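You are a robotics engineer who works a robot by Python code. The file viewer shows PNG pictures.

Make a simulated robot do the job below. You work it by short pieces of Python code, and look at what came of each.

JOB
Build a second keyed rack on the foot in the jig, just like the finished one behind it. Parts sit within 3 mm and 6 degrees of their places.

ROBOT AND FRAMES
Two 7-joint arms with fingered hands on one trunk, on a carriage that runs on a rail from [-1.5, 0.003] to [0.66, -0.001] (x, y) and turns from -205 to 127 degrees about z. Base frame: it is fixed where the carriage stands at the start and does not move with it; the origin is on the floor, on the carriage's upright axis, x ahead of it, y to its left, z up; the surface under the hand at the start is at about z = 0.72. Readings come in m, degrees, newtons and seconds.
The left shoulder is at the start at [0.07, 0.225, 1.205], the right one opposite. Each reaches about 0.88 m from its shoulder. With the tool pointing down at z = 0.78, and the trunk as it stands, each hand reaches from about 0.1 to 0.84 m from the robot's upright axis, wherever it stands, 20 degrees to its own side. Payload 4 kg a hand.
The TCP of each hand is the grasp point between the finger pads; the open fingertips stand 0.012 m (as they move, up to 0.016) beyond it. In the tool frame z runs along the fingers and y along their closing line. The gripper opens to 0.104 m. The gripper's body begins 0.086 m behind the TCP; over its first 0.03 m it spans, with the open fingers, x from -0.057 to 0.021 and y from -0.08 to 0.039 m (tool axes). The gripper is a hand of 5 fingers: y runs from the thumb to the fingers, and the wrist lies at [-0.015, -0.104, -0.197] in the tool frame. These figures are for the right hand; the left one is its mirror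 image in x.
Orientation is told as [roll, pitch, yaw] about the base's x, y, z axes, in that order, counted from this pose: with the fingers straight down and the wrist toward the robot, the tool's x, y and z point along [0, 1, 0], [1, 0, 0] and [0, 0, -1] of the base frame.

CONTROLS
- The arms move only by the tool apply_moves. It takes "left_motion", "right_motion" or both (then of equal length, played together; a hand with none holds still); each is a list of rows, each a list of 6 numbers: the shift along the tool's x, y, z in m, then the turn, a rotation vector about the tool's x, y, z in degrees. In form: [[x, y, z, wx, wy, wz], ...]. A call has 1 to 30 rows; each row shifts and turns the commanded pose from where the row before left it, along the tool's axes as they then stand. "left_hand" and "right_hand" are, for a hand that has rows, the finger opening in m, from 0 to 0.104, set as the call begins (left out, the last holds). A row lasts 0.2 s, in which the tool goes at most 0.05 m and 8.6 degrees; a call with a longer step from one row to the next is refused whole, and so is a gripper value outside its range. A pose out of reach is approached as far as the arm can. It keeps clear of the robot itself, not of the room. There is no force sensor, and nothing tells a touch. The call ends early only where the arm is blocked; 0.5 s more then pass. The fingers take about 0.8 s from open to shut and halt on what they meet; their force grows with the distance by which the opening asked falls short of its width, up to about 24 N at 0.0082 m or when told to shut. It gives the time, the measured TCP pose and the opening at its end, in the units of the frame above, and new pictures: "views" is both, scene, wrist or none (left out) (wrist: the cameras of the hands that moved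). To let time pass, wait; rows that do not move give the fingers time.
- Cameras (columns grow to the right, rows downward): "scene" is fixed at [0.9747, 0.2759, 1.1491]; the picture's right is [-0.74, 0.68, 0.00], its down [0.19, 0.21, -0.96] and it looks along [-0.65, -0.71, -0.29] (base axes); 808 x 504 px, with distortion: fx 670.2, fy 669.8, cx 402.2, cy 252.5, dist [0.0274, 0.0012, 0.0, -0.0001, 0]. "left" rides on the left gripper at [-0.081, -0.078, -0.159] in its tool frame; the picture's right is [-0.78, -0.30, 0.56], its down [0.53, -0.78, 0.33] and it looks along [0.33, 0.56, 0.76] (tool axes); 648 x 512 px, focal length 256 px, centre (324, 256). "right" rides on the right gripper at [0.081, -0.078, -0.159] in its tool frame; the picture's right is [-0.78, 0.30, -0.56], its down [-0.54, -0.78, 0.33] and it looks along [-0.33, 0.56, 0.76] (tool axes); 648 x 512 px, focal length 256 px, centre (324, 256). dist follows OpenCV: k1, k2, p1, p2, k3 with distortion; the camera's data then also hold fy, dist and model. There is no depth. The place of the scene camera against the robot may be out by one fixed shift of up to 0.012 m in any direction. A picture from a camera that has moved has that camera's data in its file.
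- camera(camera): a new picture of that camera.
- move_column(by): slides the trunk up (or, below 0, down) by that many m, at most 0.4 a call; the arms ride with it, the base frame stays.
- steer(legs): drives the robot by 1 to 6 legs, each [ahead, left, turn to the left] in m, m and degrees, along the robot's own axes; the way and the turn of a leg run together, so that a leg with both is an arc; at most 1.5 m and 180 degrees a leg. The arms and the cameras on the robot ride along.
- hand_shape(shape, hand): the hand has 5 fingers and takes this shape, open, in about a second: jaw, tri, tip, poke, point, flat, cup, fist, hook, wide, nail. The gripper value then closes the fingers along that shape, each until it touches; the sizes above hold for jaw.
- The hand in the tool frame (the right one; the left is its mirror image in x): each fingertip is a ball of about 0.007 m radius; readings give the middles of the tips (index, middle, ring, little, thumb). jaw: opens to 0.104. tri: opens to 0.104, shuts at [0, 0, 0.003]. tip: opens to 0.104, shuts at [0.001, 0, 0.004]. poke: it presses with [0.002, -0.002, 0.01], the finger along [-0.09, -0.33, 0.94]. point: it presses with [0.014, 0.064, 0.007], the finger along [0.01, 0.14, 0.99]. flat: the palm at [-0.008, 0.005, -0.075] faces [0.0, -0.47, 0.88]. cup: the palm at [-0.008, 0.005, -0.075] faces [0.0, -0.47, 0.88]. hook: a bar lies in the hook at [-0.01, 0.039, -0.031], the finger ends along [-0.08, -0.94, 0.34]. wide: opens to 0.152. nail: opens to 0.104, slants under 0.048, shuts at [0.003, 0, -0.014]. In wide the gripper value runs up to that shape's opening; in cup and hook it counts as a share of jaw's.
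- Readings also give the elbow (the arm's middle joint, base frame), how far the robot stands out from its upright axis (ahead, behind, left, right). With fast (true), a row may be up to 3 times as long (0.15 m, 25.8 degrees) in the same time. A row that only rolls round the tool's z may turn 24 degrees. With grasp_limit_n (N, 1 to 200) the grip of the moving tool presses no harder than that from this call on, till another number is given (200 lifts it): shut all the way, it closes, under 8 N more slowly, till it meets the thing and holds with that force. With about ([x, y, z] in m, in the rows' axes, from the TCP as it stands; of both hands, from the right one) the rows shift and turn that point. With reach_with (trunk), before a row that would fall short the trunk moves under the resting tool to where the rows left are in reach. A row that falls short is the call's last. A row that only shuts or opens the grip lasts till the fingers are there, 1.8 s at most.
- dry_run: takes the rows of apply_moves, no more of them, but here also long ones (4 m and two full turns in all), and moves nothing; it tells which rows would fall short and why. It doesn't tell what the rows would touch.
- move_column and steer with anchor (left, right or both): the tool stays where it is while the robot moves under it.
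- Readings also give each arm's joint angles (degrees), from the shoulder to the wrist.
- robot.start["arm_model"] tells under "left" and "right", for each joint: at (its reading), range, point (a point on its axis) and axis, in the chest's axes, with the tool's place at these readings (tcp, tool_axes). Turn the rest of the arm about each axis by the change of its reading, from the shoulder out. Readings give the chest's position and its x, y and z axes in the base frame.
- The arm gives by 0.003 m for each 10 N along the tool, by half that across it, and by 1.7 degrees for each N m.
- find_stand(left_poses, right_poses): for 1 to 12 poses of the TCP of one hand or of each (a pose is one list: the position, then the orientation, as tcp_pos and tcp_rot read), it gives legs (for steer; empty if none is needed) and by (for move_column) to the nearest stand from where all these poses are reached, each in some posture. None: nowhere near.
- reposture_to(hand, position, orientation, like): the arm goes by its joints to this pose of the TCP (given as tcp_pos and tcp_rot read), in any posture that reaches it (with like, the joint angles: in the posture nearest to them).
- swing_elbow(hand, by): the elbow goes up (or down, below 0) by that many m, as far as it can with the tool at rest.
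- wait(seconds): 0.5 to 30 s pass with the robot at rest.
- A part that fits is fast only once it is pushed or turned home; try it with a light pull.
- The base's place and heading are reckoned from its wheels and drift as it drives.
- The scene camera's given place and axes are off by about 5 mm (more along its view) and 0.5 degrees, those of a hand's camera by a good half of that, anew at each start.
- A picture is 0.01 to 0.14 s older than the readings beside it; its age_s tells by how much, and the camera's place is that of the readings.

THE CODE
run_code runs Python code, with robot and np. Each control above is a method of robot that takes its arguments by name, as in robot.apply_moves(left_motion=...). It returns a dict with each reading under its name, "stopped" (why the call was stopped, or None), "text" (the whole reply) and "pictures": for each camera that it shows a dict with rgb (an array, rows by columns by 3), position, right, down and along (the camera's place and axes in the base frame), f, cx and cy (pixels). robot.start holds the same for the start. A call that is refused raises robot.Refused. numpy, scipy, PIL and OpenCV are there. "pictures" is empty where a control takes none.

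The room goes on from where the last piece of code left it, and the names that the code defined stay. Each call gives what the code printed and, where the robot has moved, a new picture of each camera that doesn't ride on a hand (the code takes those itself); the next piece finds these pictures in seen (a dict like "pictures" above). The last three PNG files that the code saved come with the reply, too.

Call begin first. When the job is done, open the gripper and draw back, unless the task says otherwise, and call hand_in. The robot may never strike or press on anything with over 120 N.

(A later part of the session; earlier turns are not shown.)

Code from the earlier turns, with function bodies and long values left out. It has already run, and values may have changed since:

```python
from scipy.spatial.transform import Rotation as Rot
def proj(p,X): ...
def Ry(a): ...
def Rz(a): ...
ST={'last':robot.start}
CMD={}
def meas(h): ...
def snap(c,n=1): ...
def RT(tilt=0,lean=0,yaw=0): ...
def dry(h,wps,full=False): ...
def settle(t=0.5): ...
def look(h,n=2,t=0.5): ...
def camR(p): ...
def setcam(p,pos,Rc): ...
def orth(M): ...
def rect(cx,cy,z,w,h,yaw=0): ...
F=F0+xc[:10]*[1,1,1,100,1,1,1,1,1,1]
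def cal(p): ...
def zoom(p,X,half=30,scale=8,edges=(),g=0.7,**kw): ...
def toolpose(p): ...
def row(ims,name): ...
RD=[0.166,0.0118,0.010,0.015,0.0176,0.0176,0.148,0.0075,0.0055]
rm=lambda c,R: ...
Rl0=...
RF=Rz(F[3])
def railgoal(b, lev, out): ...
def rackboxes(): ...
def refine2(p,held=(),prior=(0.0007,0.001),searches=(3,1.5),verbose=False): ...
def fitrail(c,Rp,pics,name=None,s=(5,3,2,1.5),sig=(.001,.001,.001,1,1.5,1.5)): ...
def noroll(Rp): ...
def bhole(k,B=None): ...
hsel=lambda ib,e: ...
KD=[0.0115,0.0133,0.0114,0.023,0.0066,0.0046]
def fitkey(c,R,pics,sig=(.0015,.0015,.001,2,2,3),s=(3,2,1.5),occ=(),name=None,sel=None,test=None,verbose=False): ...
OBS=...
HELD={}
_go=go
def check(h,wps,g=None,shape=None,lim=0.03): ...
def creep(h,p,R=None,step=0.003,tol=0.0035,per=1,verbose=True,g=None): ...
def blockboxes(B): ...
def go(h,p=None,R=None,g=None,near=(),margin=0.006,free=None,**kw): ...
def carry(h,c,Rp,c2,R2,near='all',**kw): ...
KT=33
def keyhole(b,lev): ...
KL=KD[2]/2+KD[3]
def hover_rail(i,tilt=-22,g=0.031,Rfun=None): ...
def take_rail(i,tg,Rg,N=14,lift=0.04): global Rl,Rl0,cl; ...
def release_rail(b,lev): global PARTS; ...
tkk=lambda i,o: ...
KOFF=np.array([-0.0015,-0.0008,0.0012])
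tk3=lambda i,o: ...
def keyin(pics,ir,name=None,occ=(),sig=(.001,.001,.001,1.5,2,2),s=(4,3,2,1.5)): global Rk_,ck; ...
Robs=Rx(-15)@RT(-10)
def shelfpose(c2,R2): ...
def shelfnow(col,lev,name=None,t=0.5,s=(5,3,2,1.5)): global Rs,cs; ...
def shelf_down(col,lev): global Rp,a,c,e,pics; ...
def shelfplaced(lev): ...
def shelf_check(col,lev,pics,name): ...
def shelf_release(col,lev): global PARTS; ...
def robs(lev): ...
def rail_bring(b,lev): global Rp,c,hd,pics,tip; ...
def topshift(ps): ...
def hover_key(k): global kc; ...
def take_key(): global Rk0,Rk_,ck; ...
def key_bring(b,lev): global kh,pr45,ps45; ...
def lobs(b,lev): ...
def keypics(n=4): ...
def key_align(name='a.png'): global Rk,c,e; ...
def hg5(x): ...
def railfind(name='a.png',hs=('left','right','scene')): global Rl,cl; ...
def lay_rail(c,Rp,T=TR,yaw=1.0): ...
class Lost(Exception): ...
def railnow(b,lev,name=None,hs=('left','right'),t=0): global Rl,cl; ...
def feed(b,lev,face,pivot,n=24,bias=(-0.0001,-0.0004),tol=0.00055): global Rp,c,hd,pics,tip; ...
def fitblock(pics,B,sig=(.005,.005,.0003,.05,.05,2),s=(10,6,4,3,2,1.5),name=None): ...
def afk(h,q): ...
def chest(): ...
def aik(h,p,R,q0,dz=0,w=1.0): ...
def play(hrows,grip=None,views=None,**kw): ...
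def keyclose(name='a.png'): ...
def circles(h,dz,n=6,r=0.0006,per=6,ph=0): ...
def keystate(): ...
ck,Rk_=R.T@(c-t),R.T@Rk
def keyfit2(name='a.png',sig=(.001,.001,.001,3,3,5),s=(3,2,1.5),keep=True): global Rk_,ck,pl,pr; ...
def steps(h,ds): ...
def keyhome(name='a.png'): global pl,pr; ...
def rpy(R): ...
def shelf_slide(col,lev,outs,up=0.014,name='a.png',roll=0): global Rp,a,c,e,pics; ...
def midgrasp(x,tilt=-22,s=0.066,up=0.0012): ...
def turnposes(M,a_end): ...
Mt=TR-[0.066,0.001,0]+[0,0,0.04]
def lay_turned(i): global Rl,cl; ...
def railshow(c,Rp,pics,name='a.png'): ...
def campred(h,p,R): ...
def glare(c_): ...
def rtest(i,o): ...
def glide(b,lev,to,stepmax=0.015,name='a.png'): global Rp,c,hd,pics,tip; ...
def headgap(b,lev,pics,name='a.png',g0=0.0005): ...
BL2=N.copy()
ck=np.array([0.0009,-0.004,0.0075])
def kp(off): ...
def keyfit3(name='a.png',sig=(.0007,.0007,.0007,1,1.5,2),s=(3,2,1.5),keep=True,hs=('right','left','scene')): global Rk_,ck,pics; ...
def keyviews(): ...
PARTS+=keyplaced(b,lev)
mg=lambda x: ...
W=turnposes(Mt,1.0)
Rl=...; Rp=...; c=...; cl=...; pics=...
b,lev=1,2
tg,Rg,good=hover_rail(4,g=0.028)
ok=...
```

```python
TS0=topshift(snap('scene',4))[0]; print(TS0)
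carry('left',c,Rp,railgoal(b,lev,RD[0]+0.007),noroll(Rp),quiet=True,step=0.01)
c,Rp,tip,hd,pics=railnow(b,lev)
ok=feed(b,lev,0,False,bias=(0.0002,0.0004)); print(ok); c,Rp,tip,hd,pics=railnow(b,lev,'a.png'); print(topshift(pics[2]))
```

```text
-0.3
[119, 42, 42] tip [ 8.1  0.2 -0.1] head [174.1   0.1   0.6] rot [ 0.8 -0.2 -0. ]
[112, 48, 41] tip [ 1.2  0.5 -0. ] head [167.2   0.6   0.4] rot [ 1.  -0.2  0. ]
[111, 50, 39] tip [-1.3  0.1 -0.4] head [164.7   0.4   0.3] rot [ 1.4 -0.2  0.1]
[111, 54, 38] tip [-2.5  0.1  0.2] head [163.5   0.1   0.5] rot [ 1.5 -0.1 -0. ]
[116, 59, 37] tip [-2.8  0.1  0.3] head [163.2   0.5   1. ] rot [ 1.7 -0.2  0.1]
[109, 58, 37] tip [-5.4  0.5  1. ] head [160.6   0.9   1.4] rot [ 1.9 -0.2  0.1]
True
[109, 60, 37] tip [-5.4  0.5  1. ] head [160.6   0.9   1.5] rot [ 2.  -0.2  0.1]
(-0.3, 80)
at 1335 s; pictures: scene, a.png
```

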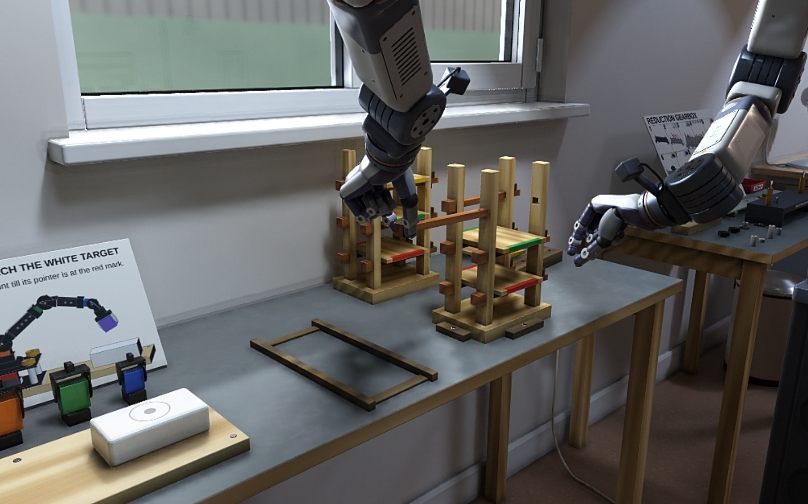

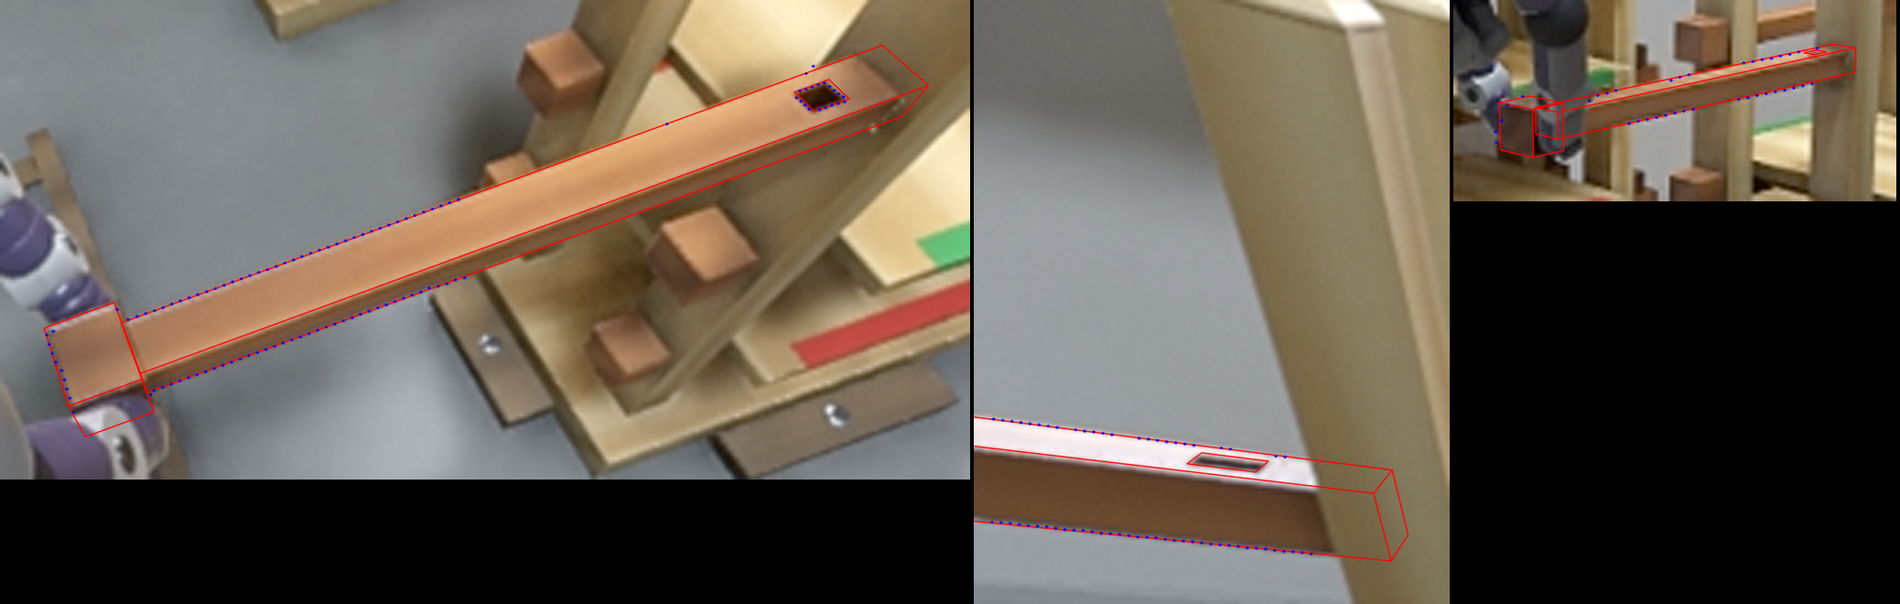

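```python
HB=np.array([0.0002,0.0005])
ok=glide(b,lev,-0.010,0.004) and glide(b,lev,-0.024,0.007) and glide(b,lev,-0.119,0.013); print(ok)
```

```text
[102, 59, 35] tip [-11.2   0.4   0.5] head [154.8   0.6   0.1] rot [2.1 0.1 0.1]
[94, 62, 33] tip [-17.9  -0.4   0.2] head [148.1   0.4   1.2] rot [ 2.1 -0.4  0.3]
[86, 66, 36] tip [-24.   -0.7   0.2] head [142.   -0.5   1.4] rot [ 2.2 -0.4  0.1]
[69, 71, 32] tip [-36.3  -0.2   0.5] head [129.7   0.4   0.5] rot [2.2 0.  0.2]
[69, 74, 28] tip [-49.2  -0.5   0.2] head [116.8   0.3   0.2] rot [ 2.3 -0.   0.3]
[82, 72, 23] tip [-62.6  -0.7  -0.5] head [103.4   0.    1.7] rot [ 2.3 -0.8  0.3]
[95, 73, 27] tip [-76.2  -1.2  -0.7] head [89.8  1.1  0.7] rot [ 2.3 -0.5  0.8]
[95, 79, 27] tip [-88.1  -1.   -0.4] head [77.9  0.2  0.4] rot [ 2.4 -0.3  0.4]
[97, 86, 25] tip [-100.8   -0.9   -0.3] head [65.2  0.8  0.3] rot [ 2.5 -0.2  0.6]
[90, 95, 24] tip [-113.3    0.4   -0.9] head [52.7 -0.3  0.5] rot [ 2.2 -0.5 -0.2]
[96, 100, 25] tip [-119.3   -0.1   -0.3] head [46.7 -0.   0. ] rot [ 2.1 -0.1  0. ]
True
at 1345 s; pictures: scene, a.png
```

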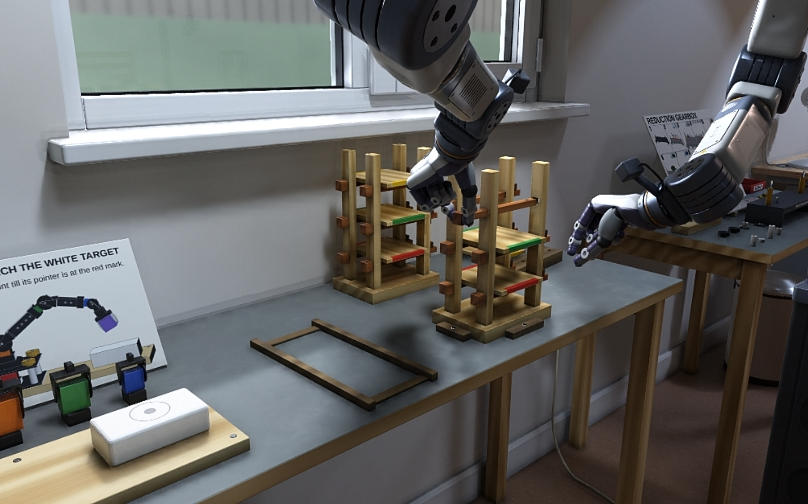

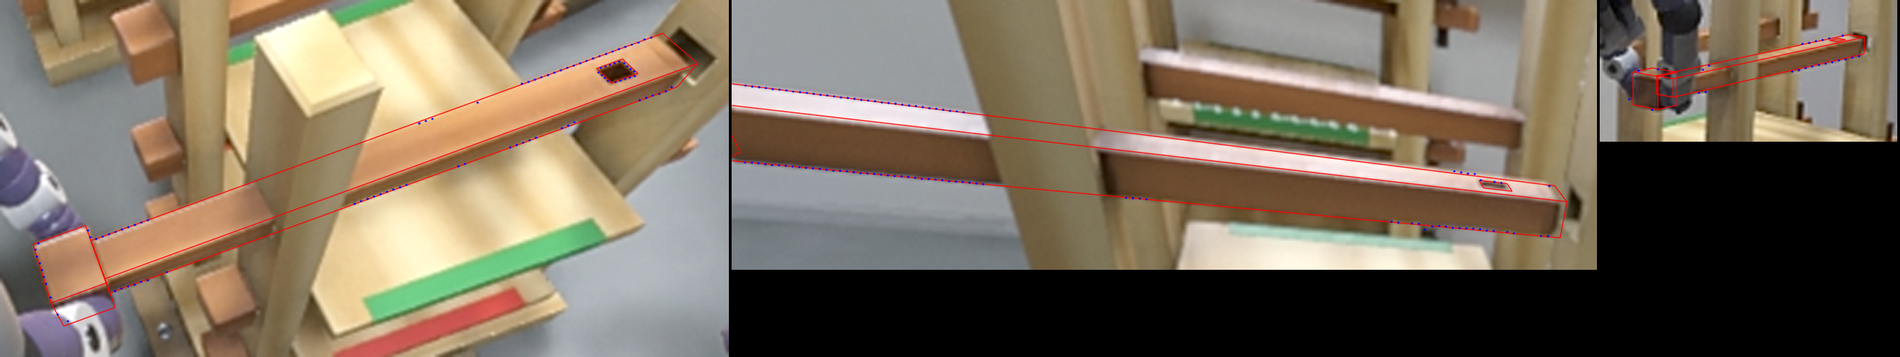

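```python
ok=feed(b,lev,-0.124,True,bias=(0.0,0.0002)); print(ok); c,Rp,tip,hd,pics=railnow(b,lev,'a.png'); print(topshift(pics[2]))
```

```text
[92, 105, 23] tip [-122.9   -0.7    0. ] head [43.1  0.3 -0.1] rot [1.9 0.  0.3]
[92, 107, 22] tip [-123.5   -0.8    0. ] head [42.5  0.5 -0.1] rot [1.8 0.1 0.4]
[86, 100, 25] tip [-124.7   -0.5    0.2] head [41.2  0.3 -0.1] rot [1.7 0.1 0.3]
[83, 95, 23] tip [-128.9    0.1    0.4] head [37.1  0.1 -0.1] rot [ 1.7  0.2 -0. ]
True
[84, 94, 23] tip [-128.9    0.1    0.4] head [37.1  0.1 -0.1] rot [ 1.6  0.2 -0. ]
(-0.16, 70)
at 1347 s; pictures: scene, a.png
```

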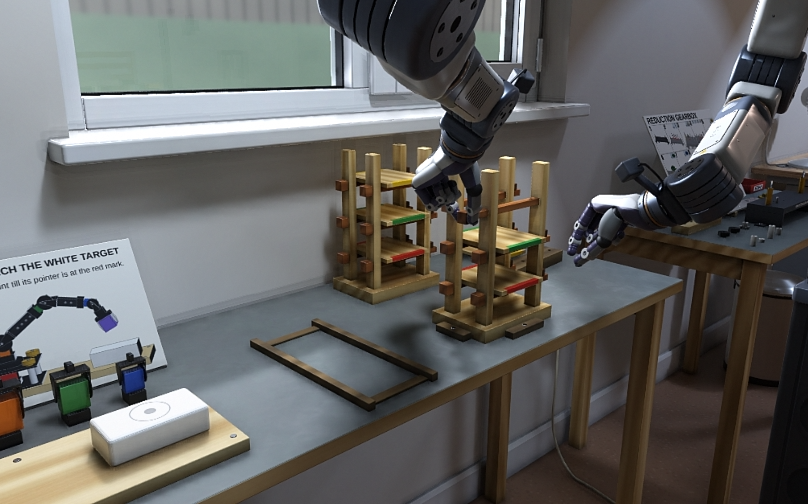

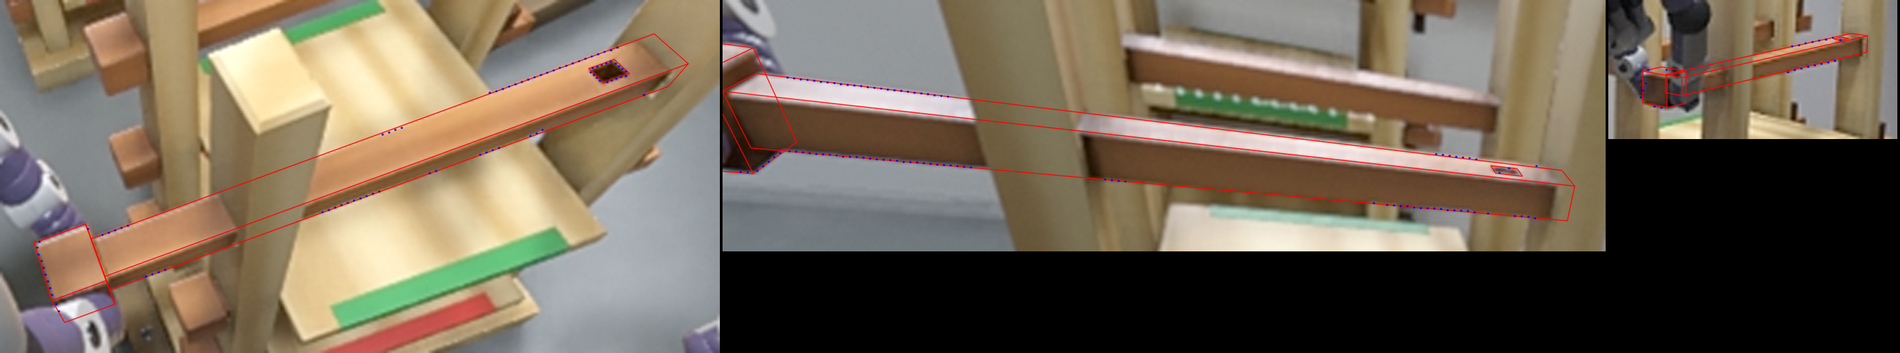

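```python
gap=hd[0]; ok=True
while gap>0.0045 and ok:
    dx=min(0.008 if gap<0.033 else 0.005,gap-0.0035)
    _go('left',CMD['left'][0]-RF[:,0]*dx,step=0.004,quiet=True)
    pics=[refine2(snap(h,2),rm(railgoal(b,lev,gap-dx),RF)[0]) for h in ('left','right','scene')]; hd=headgap(b,lev,pics,'a.png',gap-dx); ts=topshift(pics[2])
    print(ts,np.round((meas('left')[0]-CMD['left'][0])*1000,1)); ok=hd[0]-(gap-dx)<0.003 and not abs(ts[0]-TS0)>1.2; gap=hd[0]
print(ok)
if ok:
    creep('left',CMD['left'][0]-RF[:,0]*(gap+0.0008),step=0.0015,tol=0.0022)
    pics=[refine2(snap(h,2),rm(railgoal(b,lev,0),RF)[0]) for h in ('left','right','scene')]; hd=headgap(b,lev,pics); print(topshift(pics[2]))
```

```text
[77, 93, 26] head [31.99 -0.1  -0.04]
(-0.08, 68) [2.2 0.9 1. ]
[67, 70, 25] head [23.13 -0.05  0.08]
(-0.35, 48) [ 0.4 -0.3 -0.4]
[57, 58, 23] head [16.48 -0.24  0.14]
(-0.39, 48) [1.5 1.4 0.4]
[62, 44, 23] head [ 8.41 -0.06 -0.02]
(-0.51, 48) [ 2.5  0.9 -0.2]
[67, 46, 23] head [ 3.49 -0.26 -0.01]
(-0.76, 51) [1.9 0.3 0.8]
True
creep HALT cmd [ 0.236  -0.3681  0.9231] meas [ 0.2383 -0.3674  0.9229] [-24.5, 0.5, -89.9] lag mm [1.7 2.3]
[65, 52, 24] head [ 0.95 -0.05  0.05]
(-0.62, 52)
at 1352 s; pictures: scene, a.png
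```

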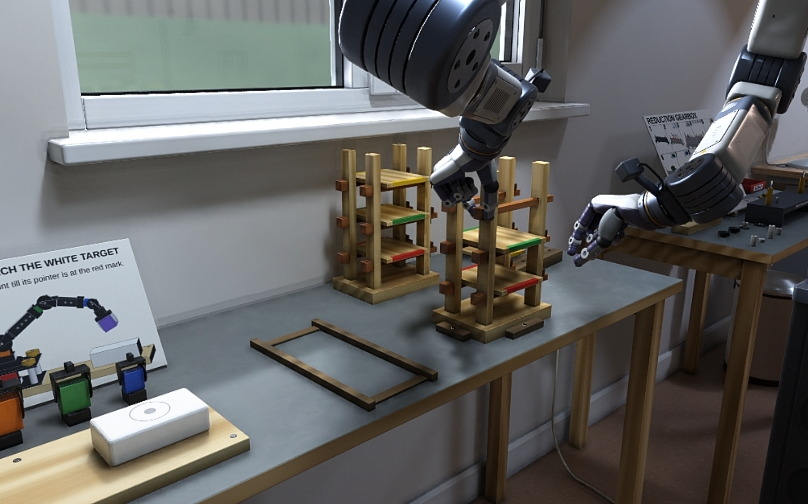

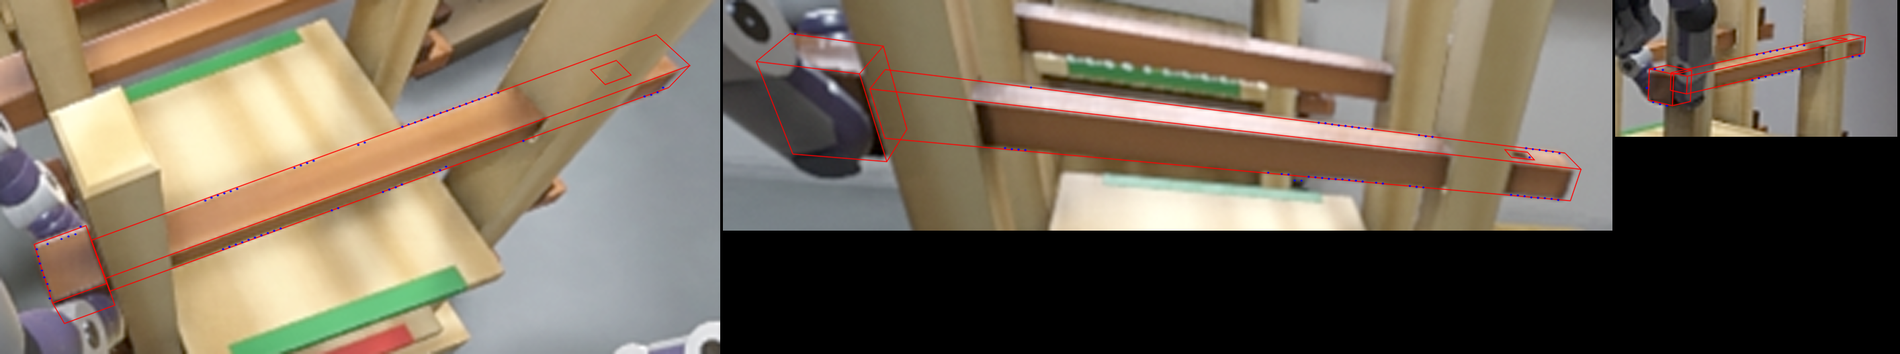

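```python
for i in range(2):
    _go('left',CMD['left'][0]-RF[:,0]*0.0009,quiet=True)
    pics=[refine2(snap(h,2),rm(railgoal(b,lev,0),RF)[0]) for h in ('left','right','scene')]; hd=headgap(b,lev,pics); ts=topshift(pics[2]); print(ts)
    if hd[0]<0.0005 or abs(ts[0]-TS0)>0.7: break
_go('left',CMD['left'][0]+RF[:,0]*0.001,quiet=True)
release_rail(b,lev)
pics=[refine2(snap(h,2)) for h in ('left','right','scene')]; hd=headgap(b,lev,pics); print(topshift(pics[2]))
go('left',(0.40,-0.40,0.92),quiet=True)
```

```text
[65, 49, 24] head [ 0.44 -0.    0.11]
(-0.65, 53)
[45, 83, 25] head [ 0.36 -0.05  0.05]
(-0.4, 61)
at 1359 s; pictures: scene, a.png
```

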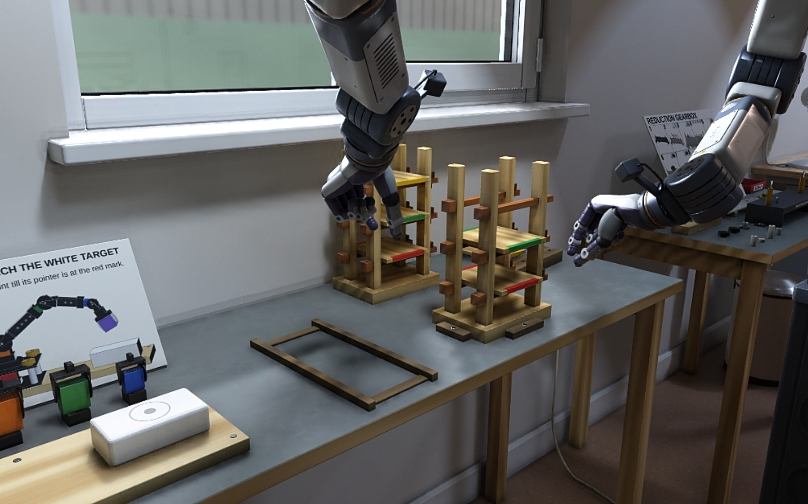

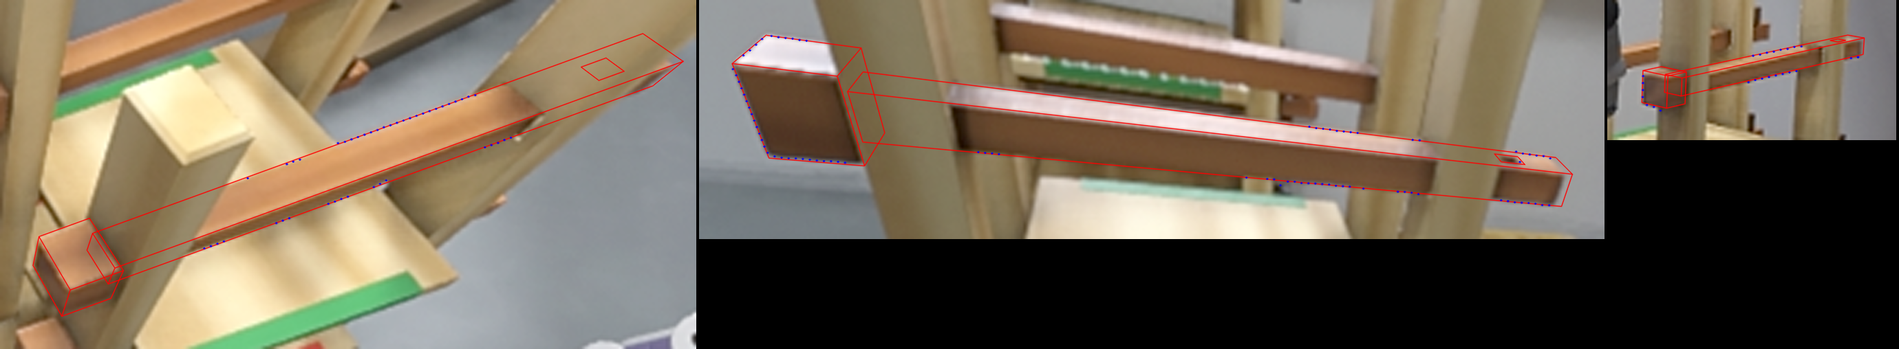

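```python
W=[((0,-0.29,0.87),RT(30)),((bhole(5,BL2)[0]-0.025,-0.49,0.84),RT(KT,0,BL2[3])),(bhole(5,BL2)+[-0.03,0.005,0.06],RT(KT,0,BL2[3]))]
check('right',W); r=dry('right',W)
if 'every row' in r['text']:
    for p_,R_ in W: go('right',p_,R_,g=0.026,quiet=True)
    pr=cal(look('right',3)); N=fitblock([pr],BL2,s=(16,10,6,4,3,2,1.5),sig=(.01,.01,.0003,.05,.05,4),name='a.png'); print(N)
    for k in (5,):
        c,R,n=fitkey(bhole(k,N)+[0,0,KD[2]/2],Rz(N[3]),[pr],sig=(.0015,.0015,.0001,.3,.3,2),s=(4,3,2,1.5),sel=hsel,test=tkk); print(n,(c-bhole(k,N))*1000)
```

```text
[ 0.   -0.29  0.87] {}
[-0.052 -0.49   0.84 ] {}
[-0.057 -0.525  0.806] {}
every row is in reach
block [12.7  1.8  0.2] [ 0.01 -0.01  6.52] [75]
[-0.1038 -0.5273  0.7461  5.7351  0.2189  0.0429  0.025  -0.0896  0.0084  0.0061]
[11] [0.2575 1.5298 5.2985]
at 1363 s; pictures: scene, a.png
```

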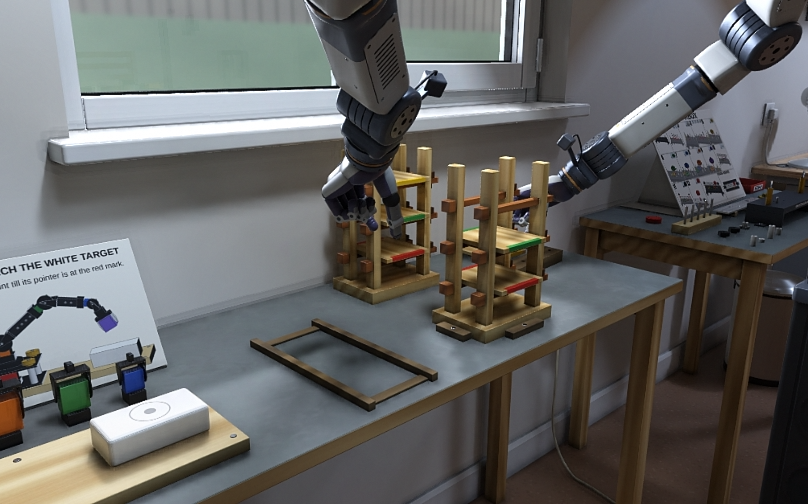

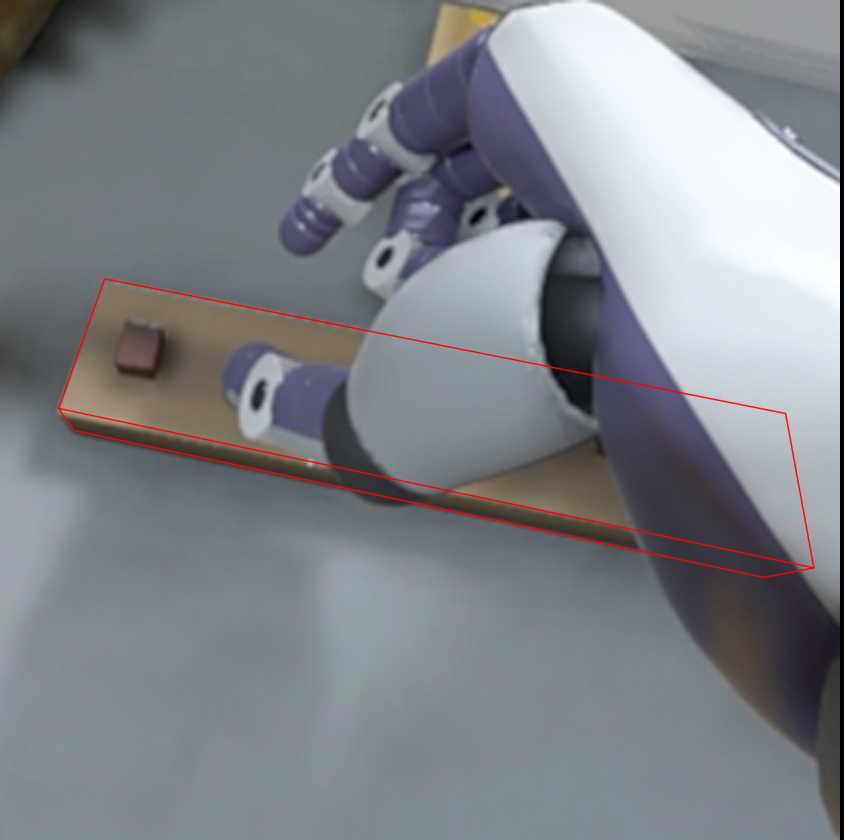

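```python
N=fitblock([pr],N,s=(4,3,2,1.5),sig=(.003,.003,.0003,.05,.05,2)); BL2=N.copy(); OBS['block']=blockboxes(BL2); KOFF[2]=0.0038
print(hover_key(5)); print(ST['last']['right_fingertips'],meas('right')[0],CMD['right'][0],toolpose(cal(snap('right',1)))[0])
```

```text
block [-0.1  0.2  0.3] [ 0.01 -0.01  0.02] [78]
[13] key [ 0.3  1.2 -0. ] to go [  4.    1.6 -14.9]
block (array([ 0.0002,  0.001 , -0.0002]), 43)
creep ok cmd [-0.018  -0.5179  0.7581] meas [-0.0188 -0.5176  0.7584] [33.0, 0.0, -84.2] lag mm [-1.   0.2  0.3]
[15] key [ 0.1  1.8 -0. ] to go [ 0.5  0.1 -0.2]
block [-0.      0.0016 -0.0002] 31
True
[[-0.0003, 0.019, 0.004], [-0.0091, -0.0031, -0.0464], [-0.0248, -0.0066, -0.0543], [-0.0364, -0.0078, -0.0618], [0.0, -0.0211, 0.003]] [-0.0187 -0.5175  0.7584] [-0.018  -0.5179  0.7581] [-0.019  -0.5174  0.7584]
at 1370 s; pictures: scene, b.png, a.png
```

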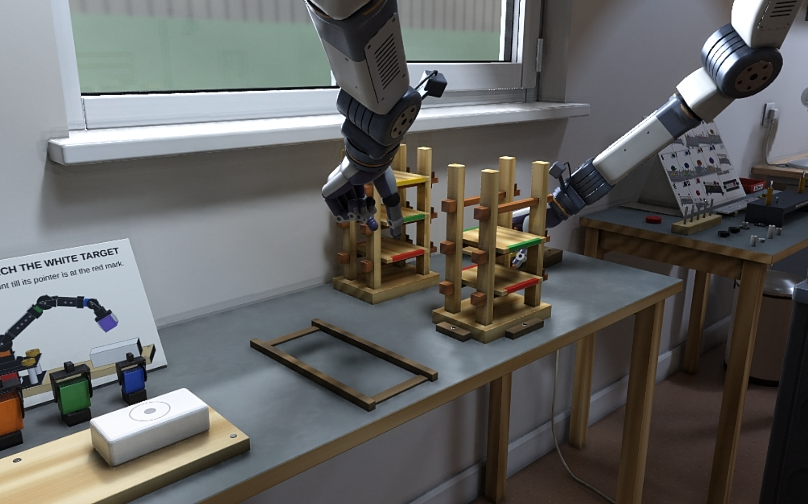

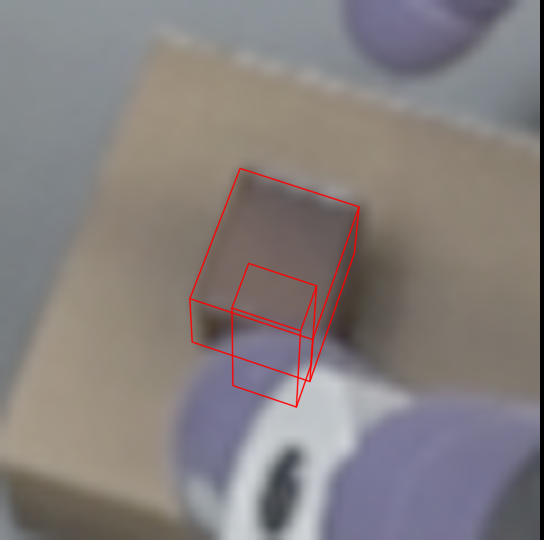

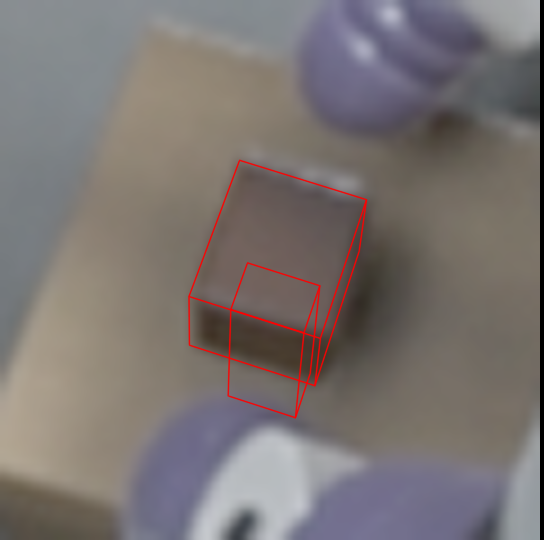

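```python
ok=take_key(); print(ok); b,lev=1,2; kh=keyhole(b,lev)
occ=[(q[0],q[1],q[2]+0.001) for q in rackboxes()+PARTS]
occ2=[(q[0],q[1],q[2]+0.001) for q in rackboxes()]+[(q[0],q[1],q[2]+0.0003) for q in PARTS]
hr=rect(kh[0],kh[1],kh[2],0.0075,0.0055,F[3])
LO=(np.array([0.165,-0.275,0.936]),Robs)
r=dry('right',[(kh+[-0.10,0,0.05],RT(33)),(kh+[0,0,0.03],RT(33)),(kh+[0,0,0.01],RT(28))]); check('left',[((0.38,-0.27,0.94),RT(-20)),LO]); r2=dry('left',[((0.38,-0.27,0.94),RT(-20)),LO])
if ok and 'every row' in r['text']:
    c,Rk=key_bring(b,lev); print(ST['last']['right_fingertips'])
    if 'every row' in r2['text']:
        go('left',(0.38,-0.27,0.94),RT(-20),g=0.012,quiet=True); go('left',*LO,quiet=True); settle()
        c,Rk=keyin(keypics(),0,'a.png',sig=(.0015,.0015,.0015,4,4,8),occ=occ,s=(5,4,3,2,1.5))
```

```text
right at [-0.0188 -0.5176  0.7584] [33.0, 0.0, -84.2] err mm [-0.8  0.3  0.3] deg [-0.   0.   0.1] w 0.0089
[[0.0007, 0.0108, 0.0039], [-0.0093, -0.0033, -0.0548], [-0.0253, -0.0068, -0.0616], [-0.0359, -0.0065, -0.067], [-0.0005, -0.0141, 0.0032]]
[ 0.4 -0.8  8.3]
[11, 0] in hand [ 0.7 -1.3  8.4] rot [-0.1  0.5  5.4]
[[0.0011, 0.0097, 0.0036], [-0.0093, -0.0033, -0.0548], [-0.0241, -0.0059, -0.0629], [-0.0378, -0.0065, -0.0678], [0.0011, -0.0149, 0.0023]]
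True
every row is in reach
[ 0.38 -0.27  0.94] {}
[ 0.165 -0.275  0.936] {}
every row is in reach
[11, 11] in hand [ 0.8 -2.   8.4] rot [-0.3  1.8  0. ]
[[0.0011, 0.0097, 0.0036], [-0.0093, -0.0033, -0.0548], [-0.0241, -0.0059, -0.0629], [-0.0378, -0.0065, -0.0678], [0.0011, -0.0149, 0.0023]]
[10, 17, 2] in hand [ 1.  -2.3  7.1] rot [-2.2  1.7 -1.3]
at 1383 s; pictures: scene, b.png, a.png
```

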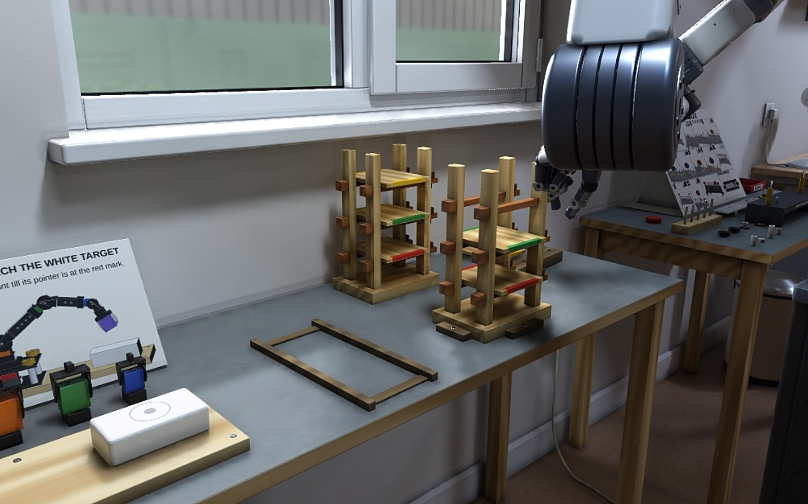

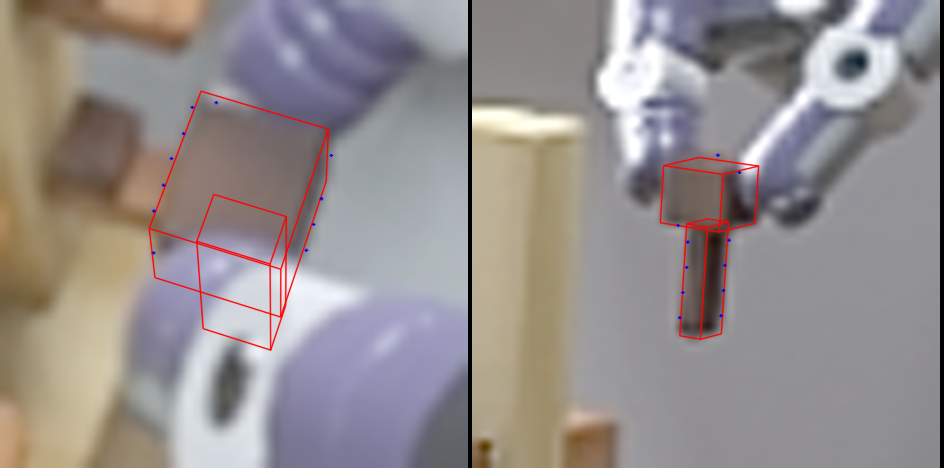

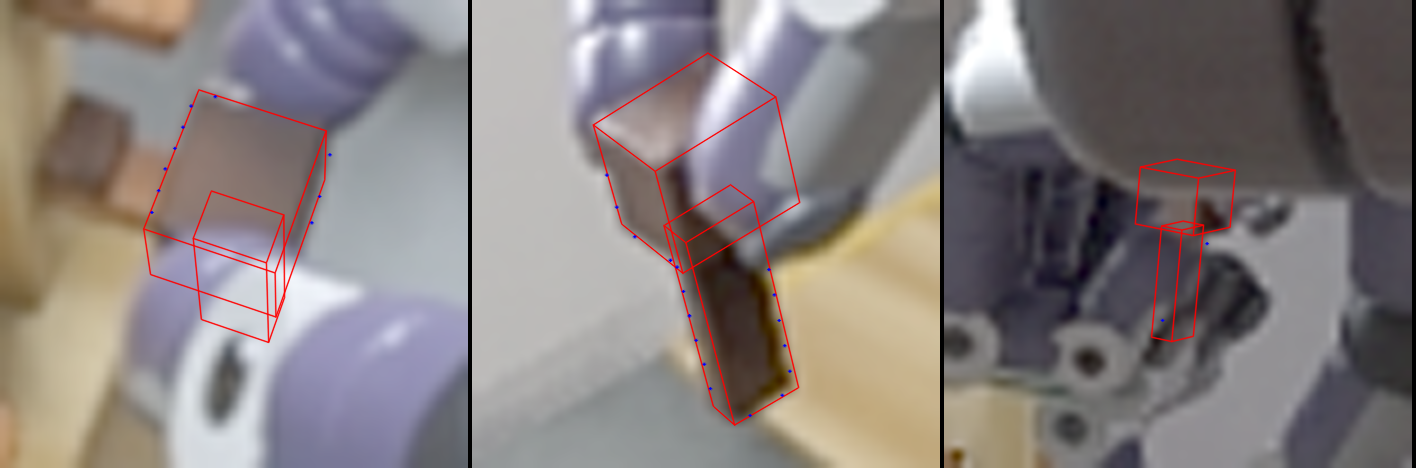

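```python
def virt(ps,pr_old,pr_new):
    t0,R0=toolpose(pr_old); t1,R1=toolpose(pr_new); dR=R1@R0.T
    q=setcam(ps,t1+dR@(np.array(ps['position'])-t0),dR@orth(camR(ps))); return q
pics=[refine2(snap(h,6)) for h in ('right','left')]
for use in ('rl','rs','rls'):
    P_=[pics[0]]+([pics[1]] if 'l' in use else [])+([virt(ps45,pr45,pics[0])] if 's' in use else []); t,R=toolpose(pics[0])
    c,Rk,n=fitkey(t+R@ck,R@Rk_,P_,sig=(.001,.001,.001,3,3,4),s=(3,2,1.5),test=tk3,name='a.png')
    print(use,n,'tip',np.round((c-KL*Rk[:,2]-kh)*1000,1),np.round(Rot.from_matrix(Rk@RF.T).as_rotvec(degrees=True),1),np.round(R.T@(c-t)*1000,1))
ck,Rk_=R.T@(c-t),R.T@Rk
```

```text
rl [10, 16] tip [-46.    1.2  11.5] [-2.7  1.8 -1.3] [ 0.9 -2.2  7.1]
rs [10, 11] tip [-46.3   1.2  11. ] [-2.3  2.7 -1.1] [ 0.7 -2.1  7.6]
rls [10, 16, 10] tip [-46.    1.3  11.4] [-2.6  1.8 -1.3] [ 0.9 -2.3  7.2]
at 1383 s; pictures: a.png
```

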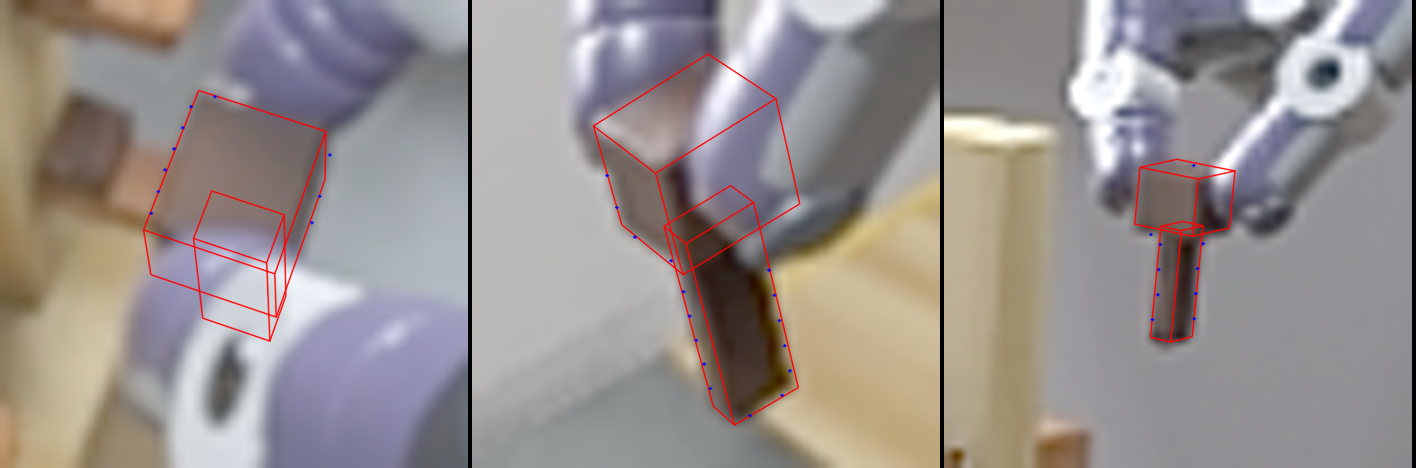

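```python
HELD['right']=None; R2=Ry(-3.5)@RF
carry('right',c,Rk,kh+[-0.021,0,0.005]+KL*R2[:,2],R2,step=0.007,astep=2.5,quiet=True)
c,Rk,e=keyfit3(sig=(.0005,.0003,.0004,0.5,1,1),keep=False,hs=('right','left')); row([zoom(p_,kh,22,13,hr,g=0.6) for p_ in pics],'b.png')
_go('right',CMD['right'][0]+np.array([-0.0005,0,0.0035])-e,step=0.005,quiet=True)
for i in range(5):
    c,Rk,e=keyfit3(sig=(.0005,.0003,.0004,0.5,1,1),keep=False,hs=('right','left'))
    if abs(e[0]-0.0002)<0.00045 and abs(e[1])<0.0004 and e[2]<0.0028: break
    if i<4: _go('right',CMD['right'][0]-(e-[0.0002,0,0.002])*0.7,quiet=True)
keystate(); print(ST['last']['right_joint angles'])
```

```text
[4, 17] head [-22.8  -0.2  31.8] tip [-21.4  -0.1   5.6] model [-20.8  -0.2   5.8] rot [ 0.2 -3.2 -0. ] in hand [ 0.5 -2.3  7.1]
[5, 17] head [-1.3  0.1 30.4] tip [0.6 0.1 4.3] model [0.3 0.3 4.1] rot [-0.1 -4.1 -0.1] in hand [ 1.  -2.1  7.1]
[4, 14] head [-1.3  0.4 30.4] tip [0.5 0.5 4.2] model [0.3 0.6 4.2] rot [ 0.1 -4.  -0.1] in hand [ 0.9 -2.2  7.2]
[5, 14] head [-1.4  0.1 29.1] tip [0.4 0.1 2.9] model [0.2 0.2 3. ] rot [ 0. -4.  0.] in hand [ 0.9 -2.2  7.2]
[5, 14] head [-1.8 -0.2 27.6] tip [ 0.2 -0.2  1.5] model [-0.1 -0.   1.4] rot [ 0.  -4.3 -0.2] in hand [ 0.9 -2.2  7.1]
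cmd [-7.8 -4.7 31.4] pinch mid [-4.3 -1.8 29.9] gap 25.2
[50.0, 54.7, -109.4, 118.6, -20.4, -33.7, 137.0]
at 1386 s; pictures: scene, b.png, a.png
```

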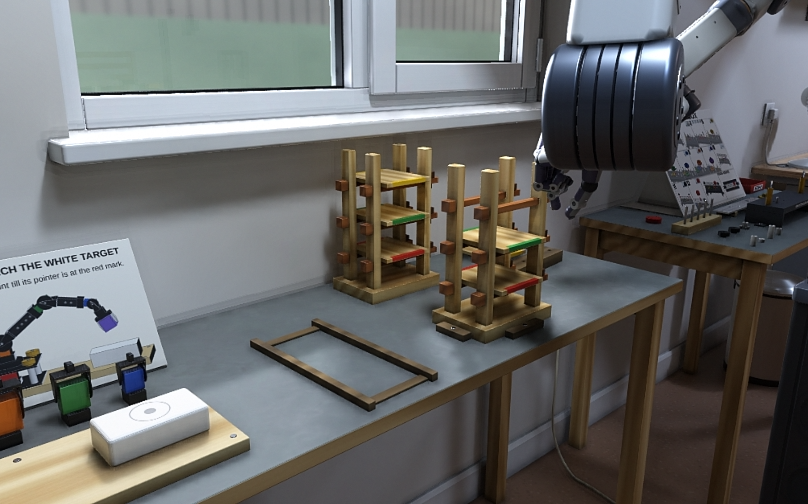

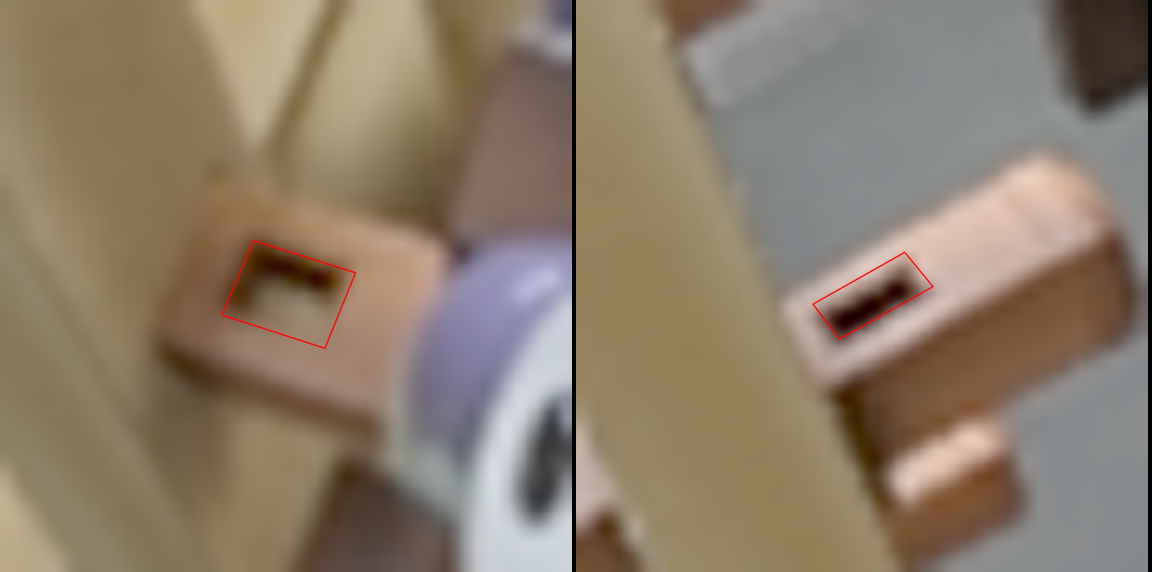

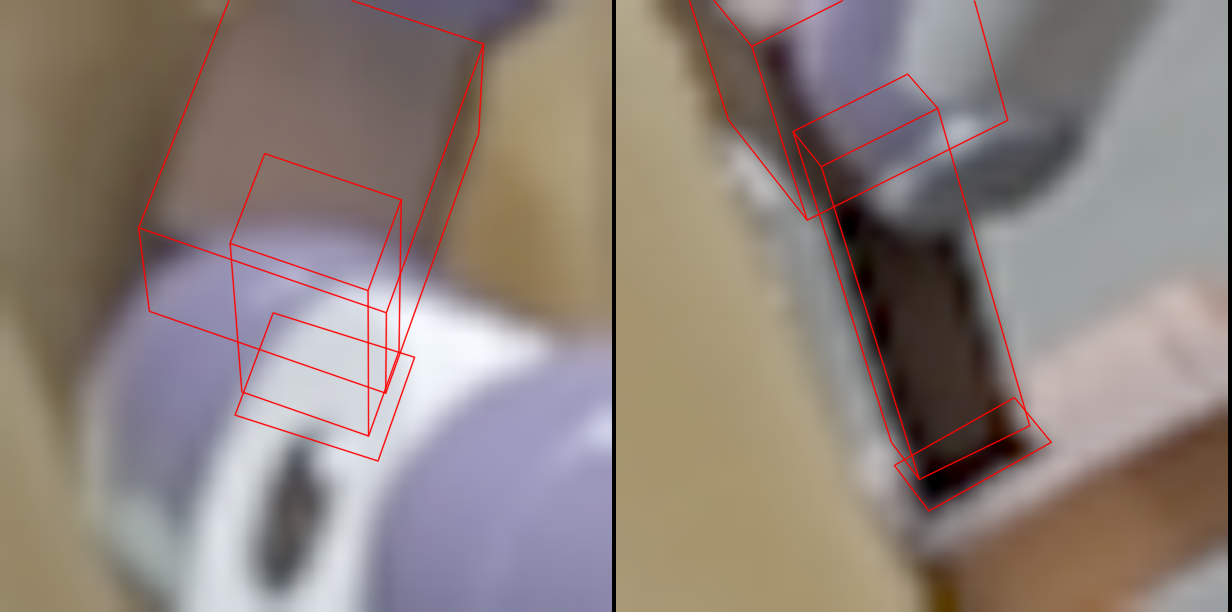

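```python
uv0=proj(pics[0],c)[0]
a0,b0=keyviews()
_go('right',CMD['right'][0]+[0,0.0001,-0.0009],quiet=True); keystate(); a1,b1=keyviews()
circles('right',-0.0012,r=0.0005); keystate(); a2,b2=keyviews()
circles('right',-0.0014,r=0.0004); keystate(); a3,b3=keyviews()
row([a0,a1,a2,a3],'a.png'); row([b0,b1,b2,b3],'b.png')
```

```text
cmd [-7.8 -4.6 30.5] pinch mid [-5.4 -2.5 29.3] gap 25.2
cmd [-7.8 -4.6 29.3] pinch mid [-6.  -3.3 28.5] gap 25.2
cmd [-7.8 -4.6 27.9] pinch mid [-6.5 -2.9 26.9] gap 25.2
at 1390 s; pictures: scene, a.png, b.png
```

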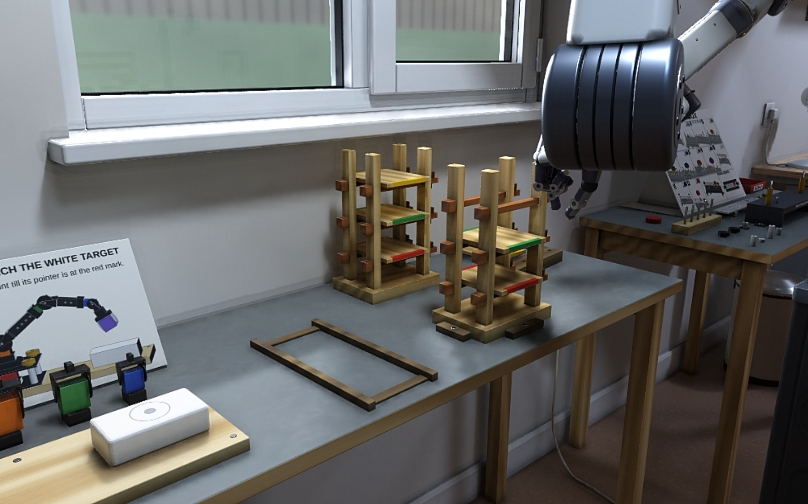

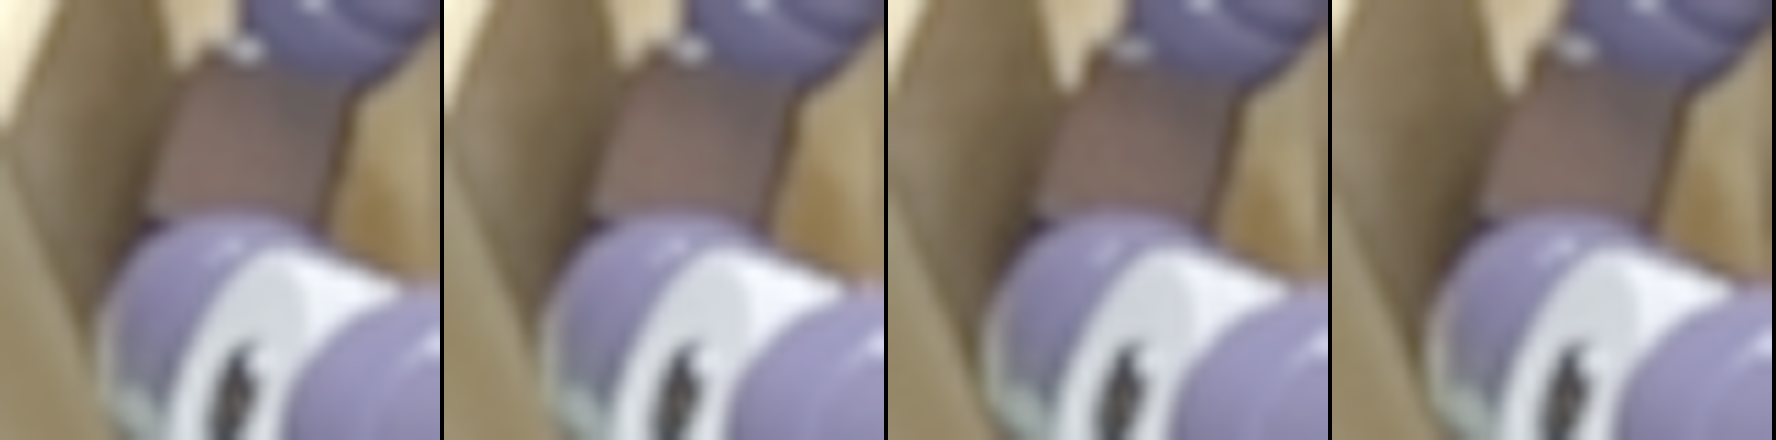

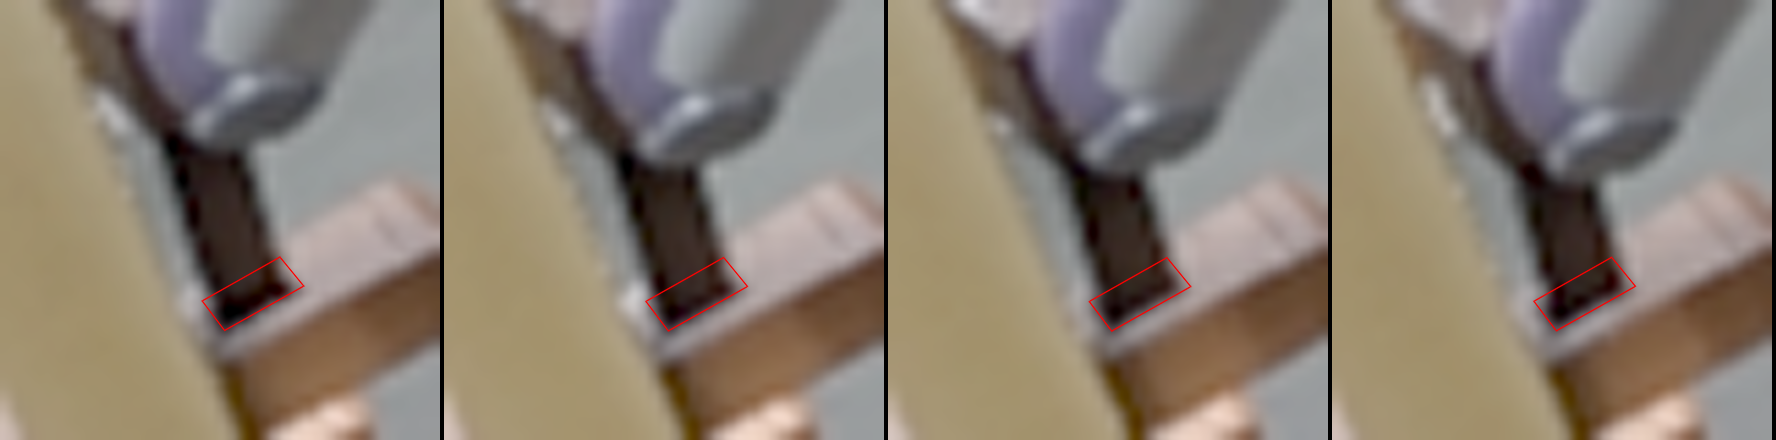

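```python
steps('right',[(0.1,0,-1.0),(0.1,0,-1.0)]); g1=keystate(); a1,b1=keyviews()
if g1>0.0238:
    steps('right',[(0.2,0,-1.0),(0.2,0,-1.2)]); keystate()
a2,b2=keyviews()
row([a1,a2,b1,b2],'a.png')
```

```text
cmd [-7.6 -4.6 25.9] pinch mid [-6.5 -2.3 24.2] gap 25.2
cmd [-7.2 -4.6 23.7] pinch mid [-5.3 -1.7 21.5] gap 25.2
at 1391 s; pictures: scene, a.png
```

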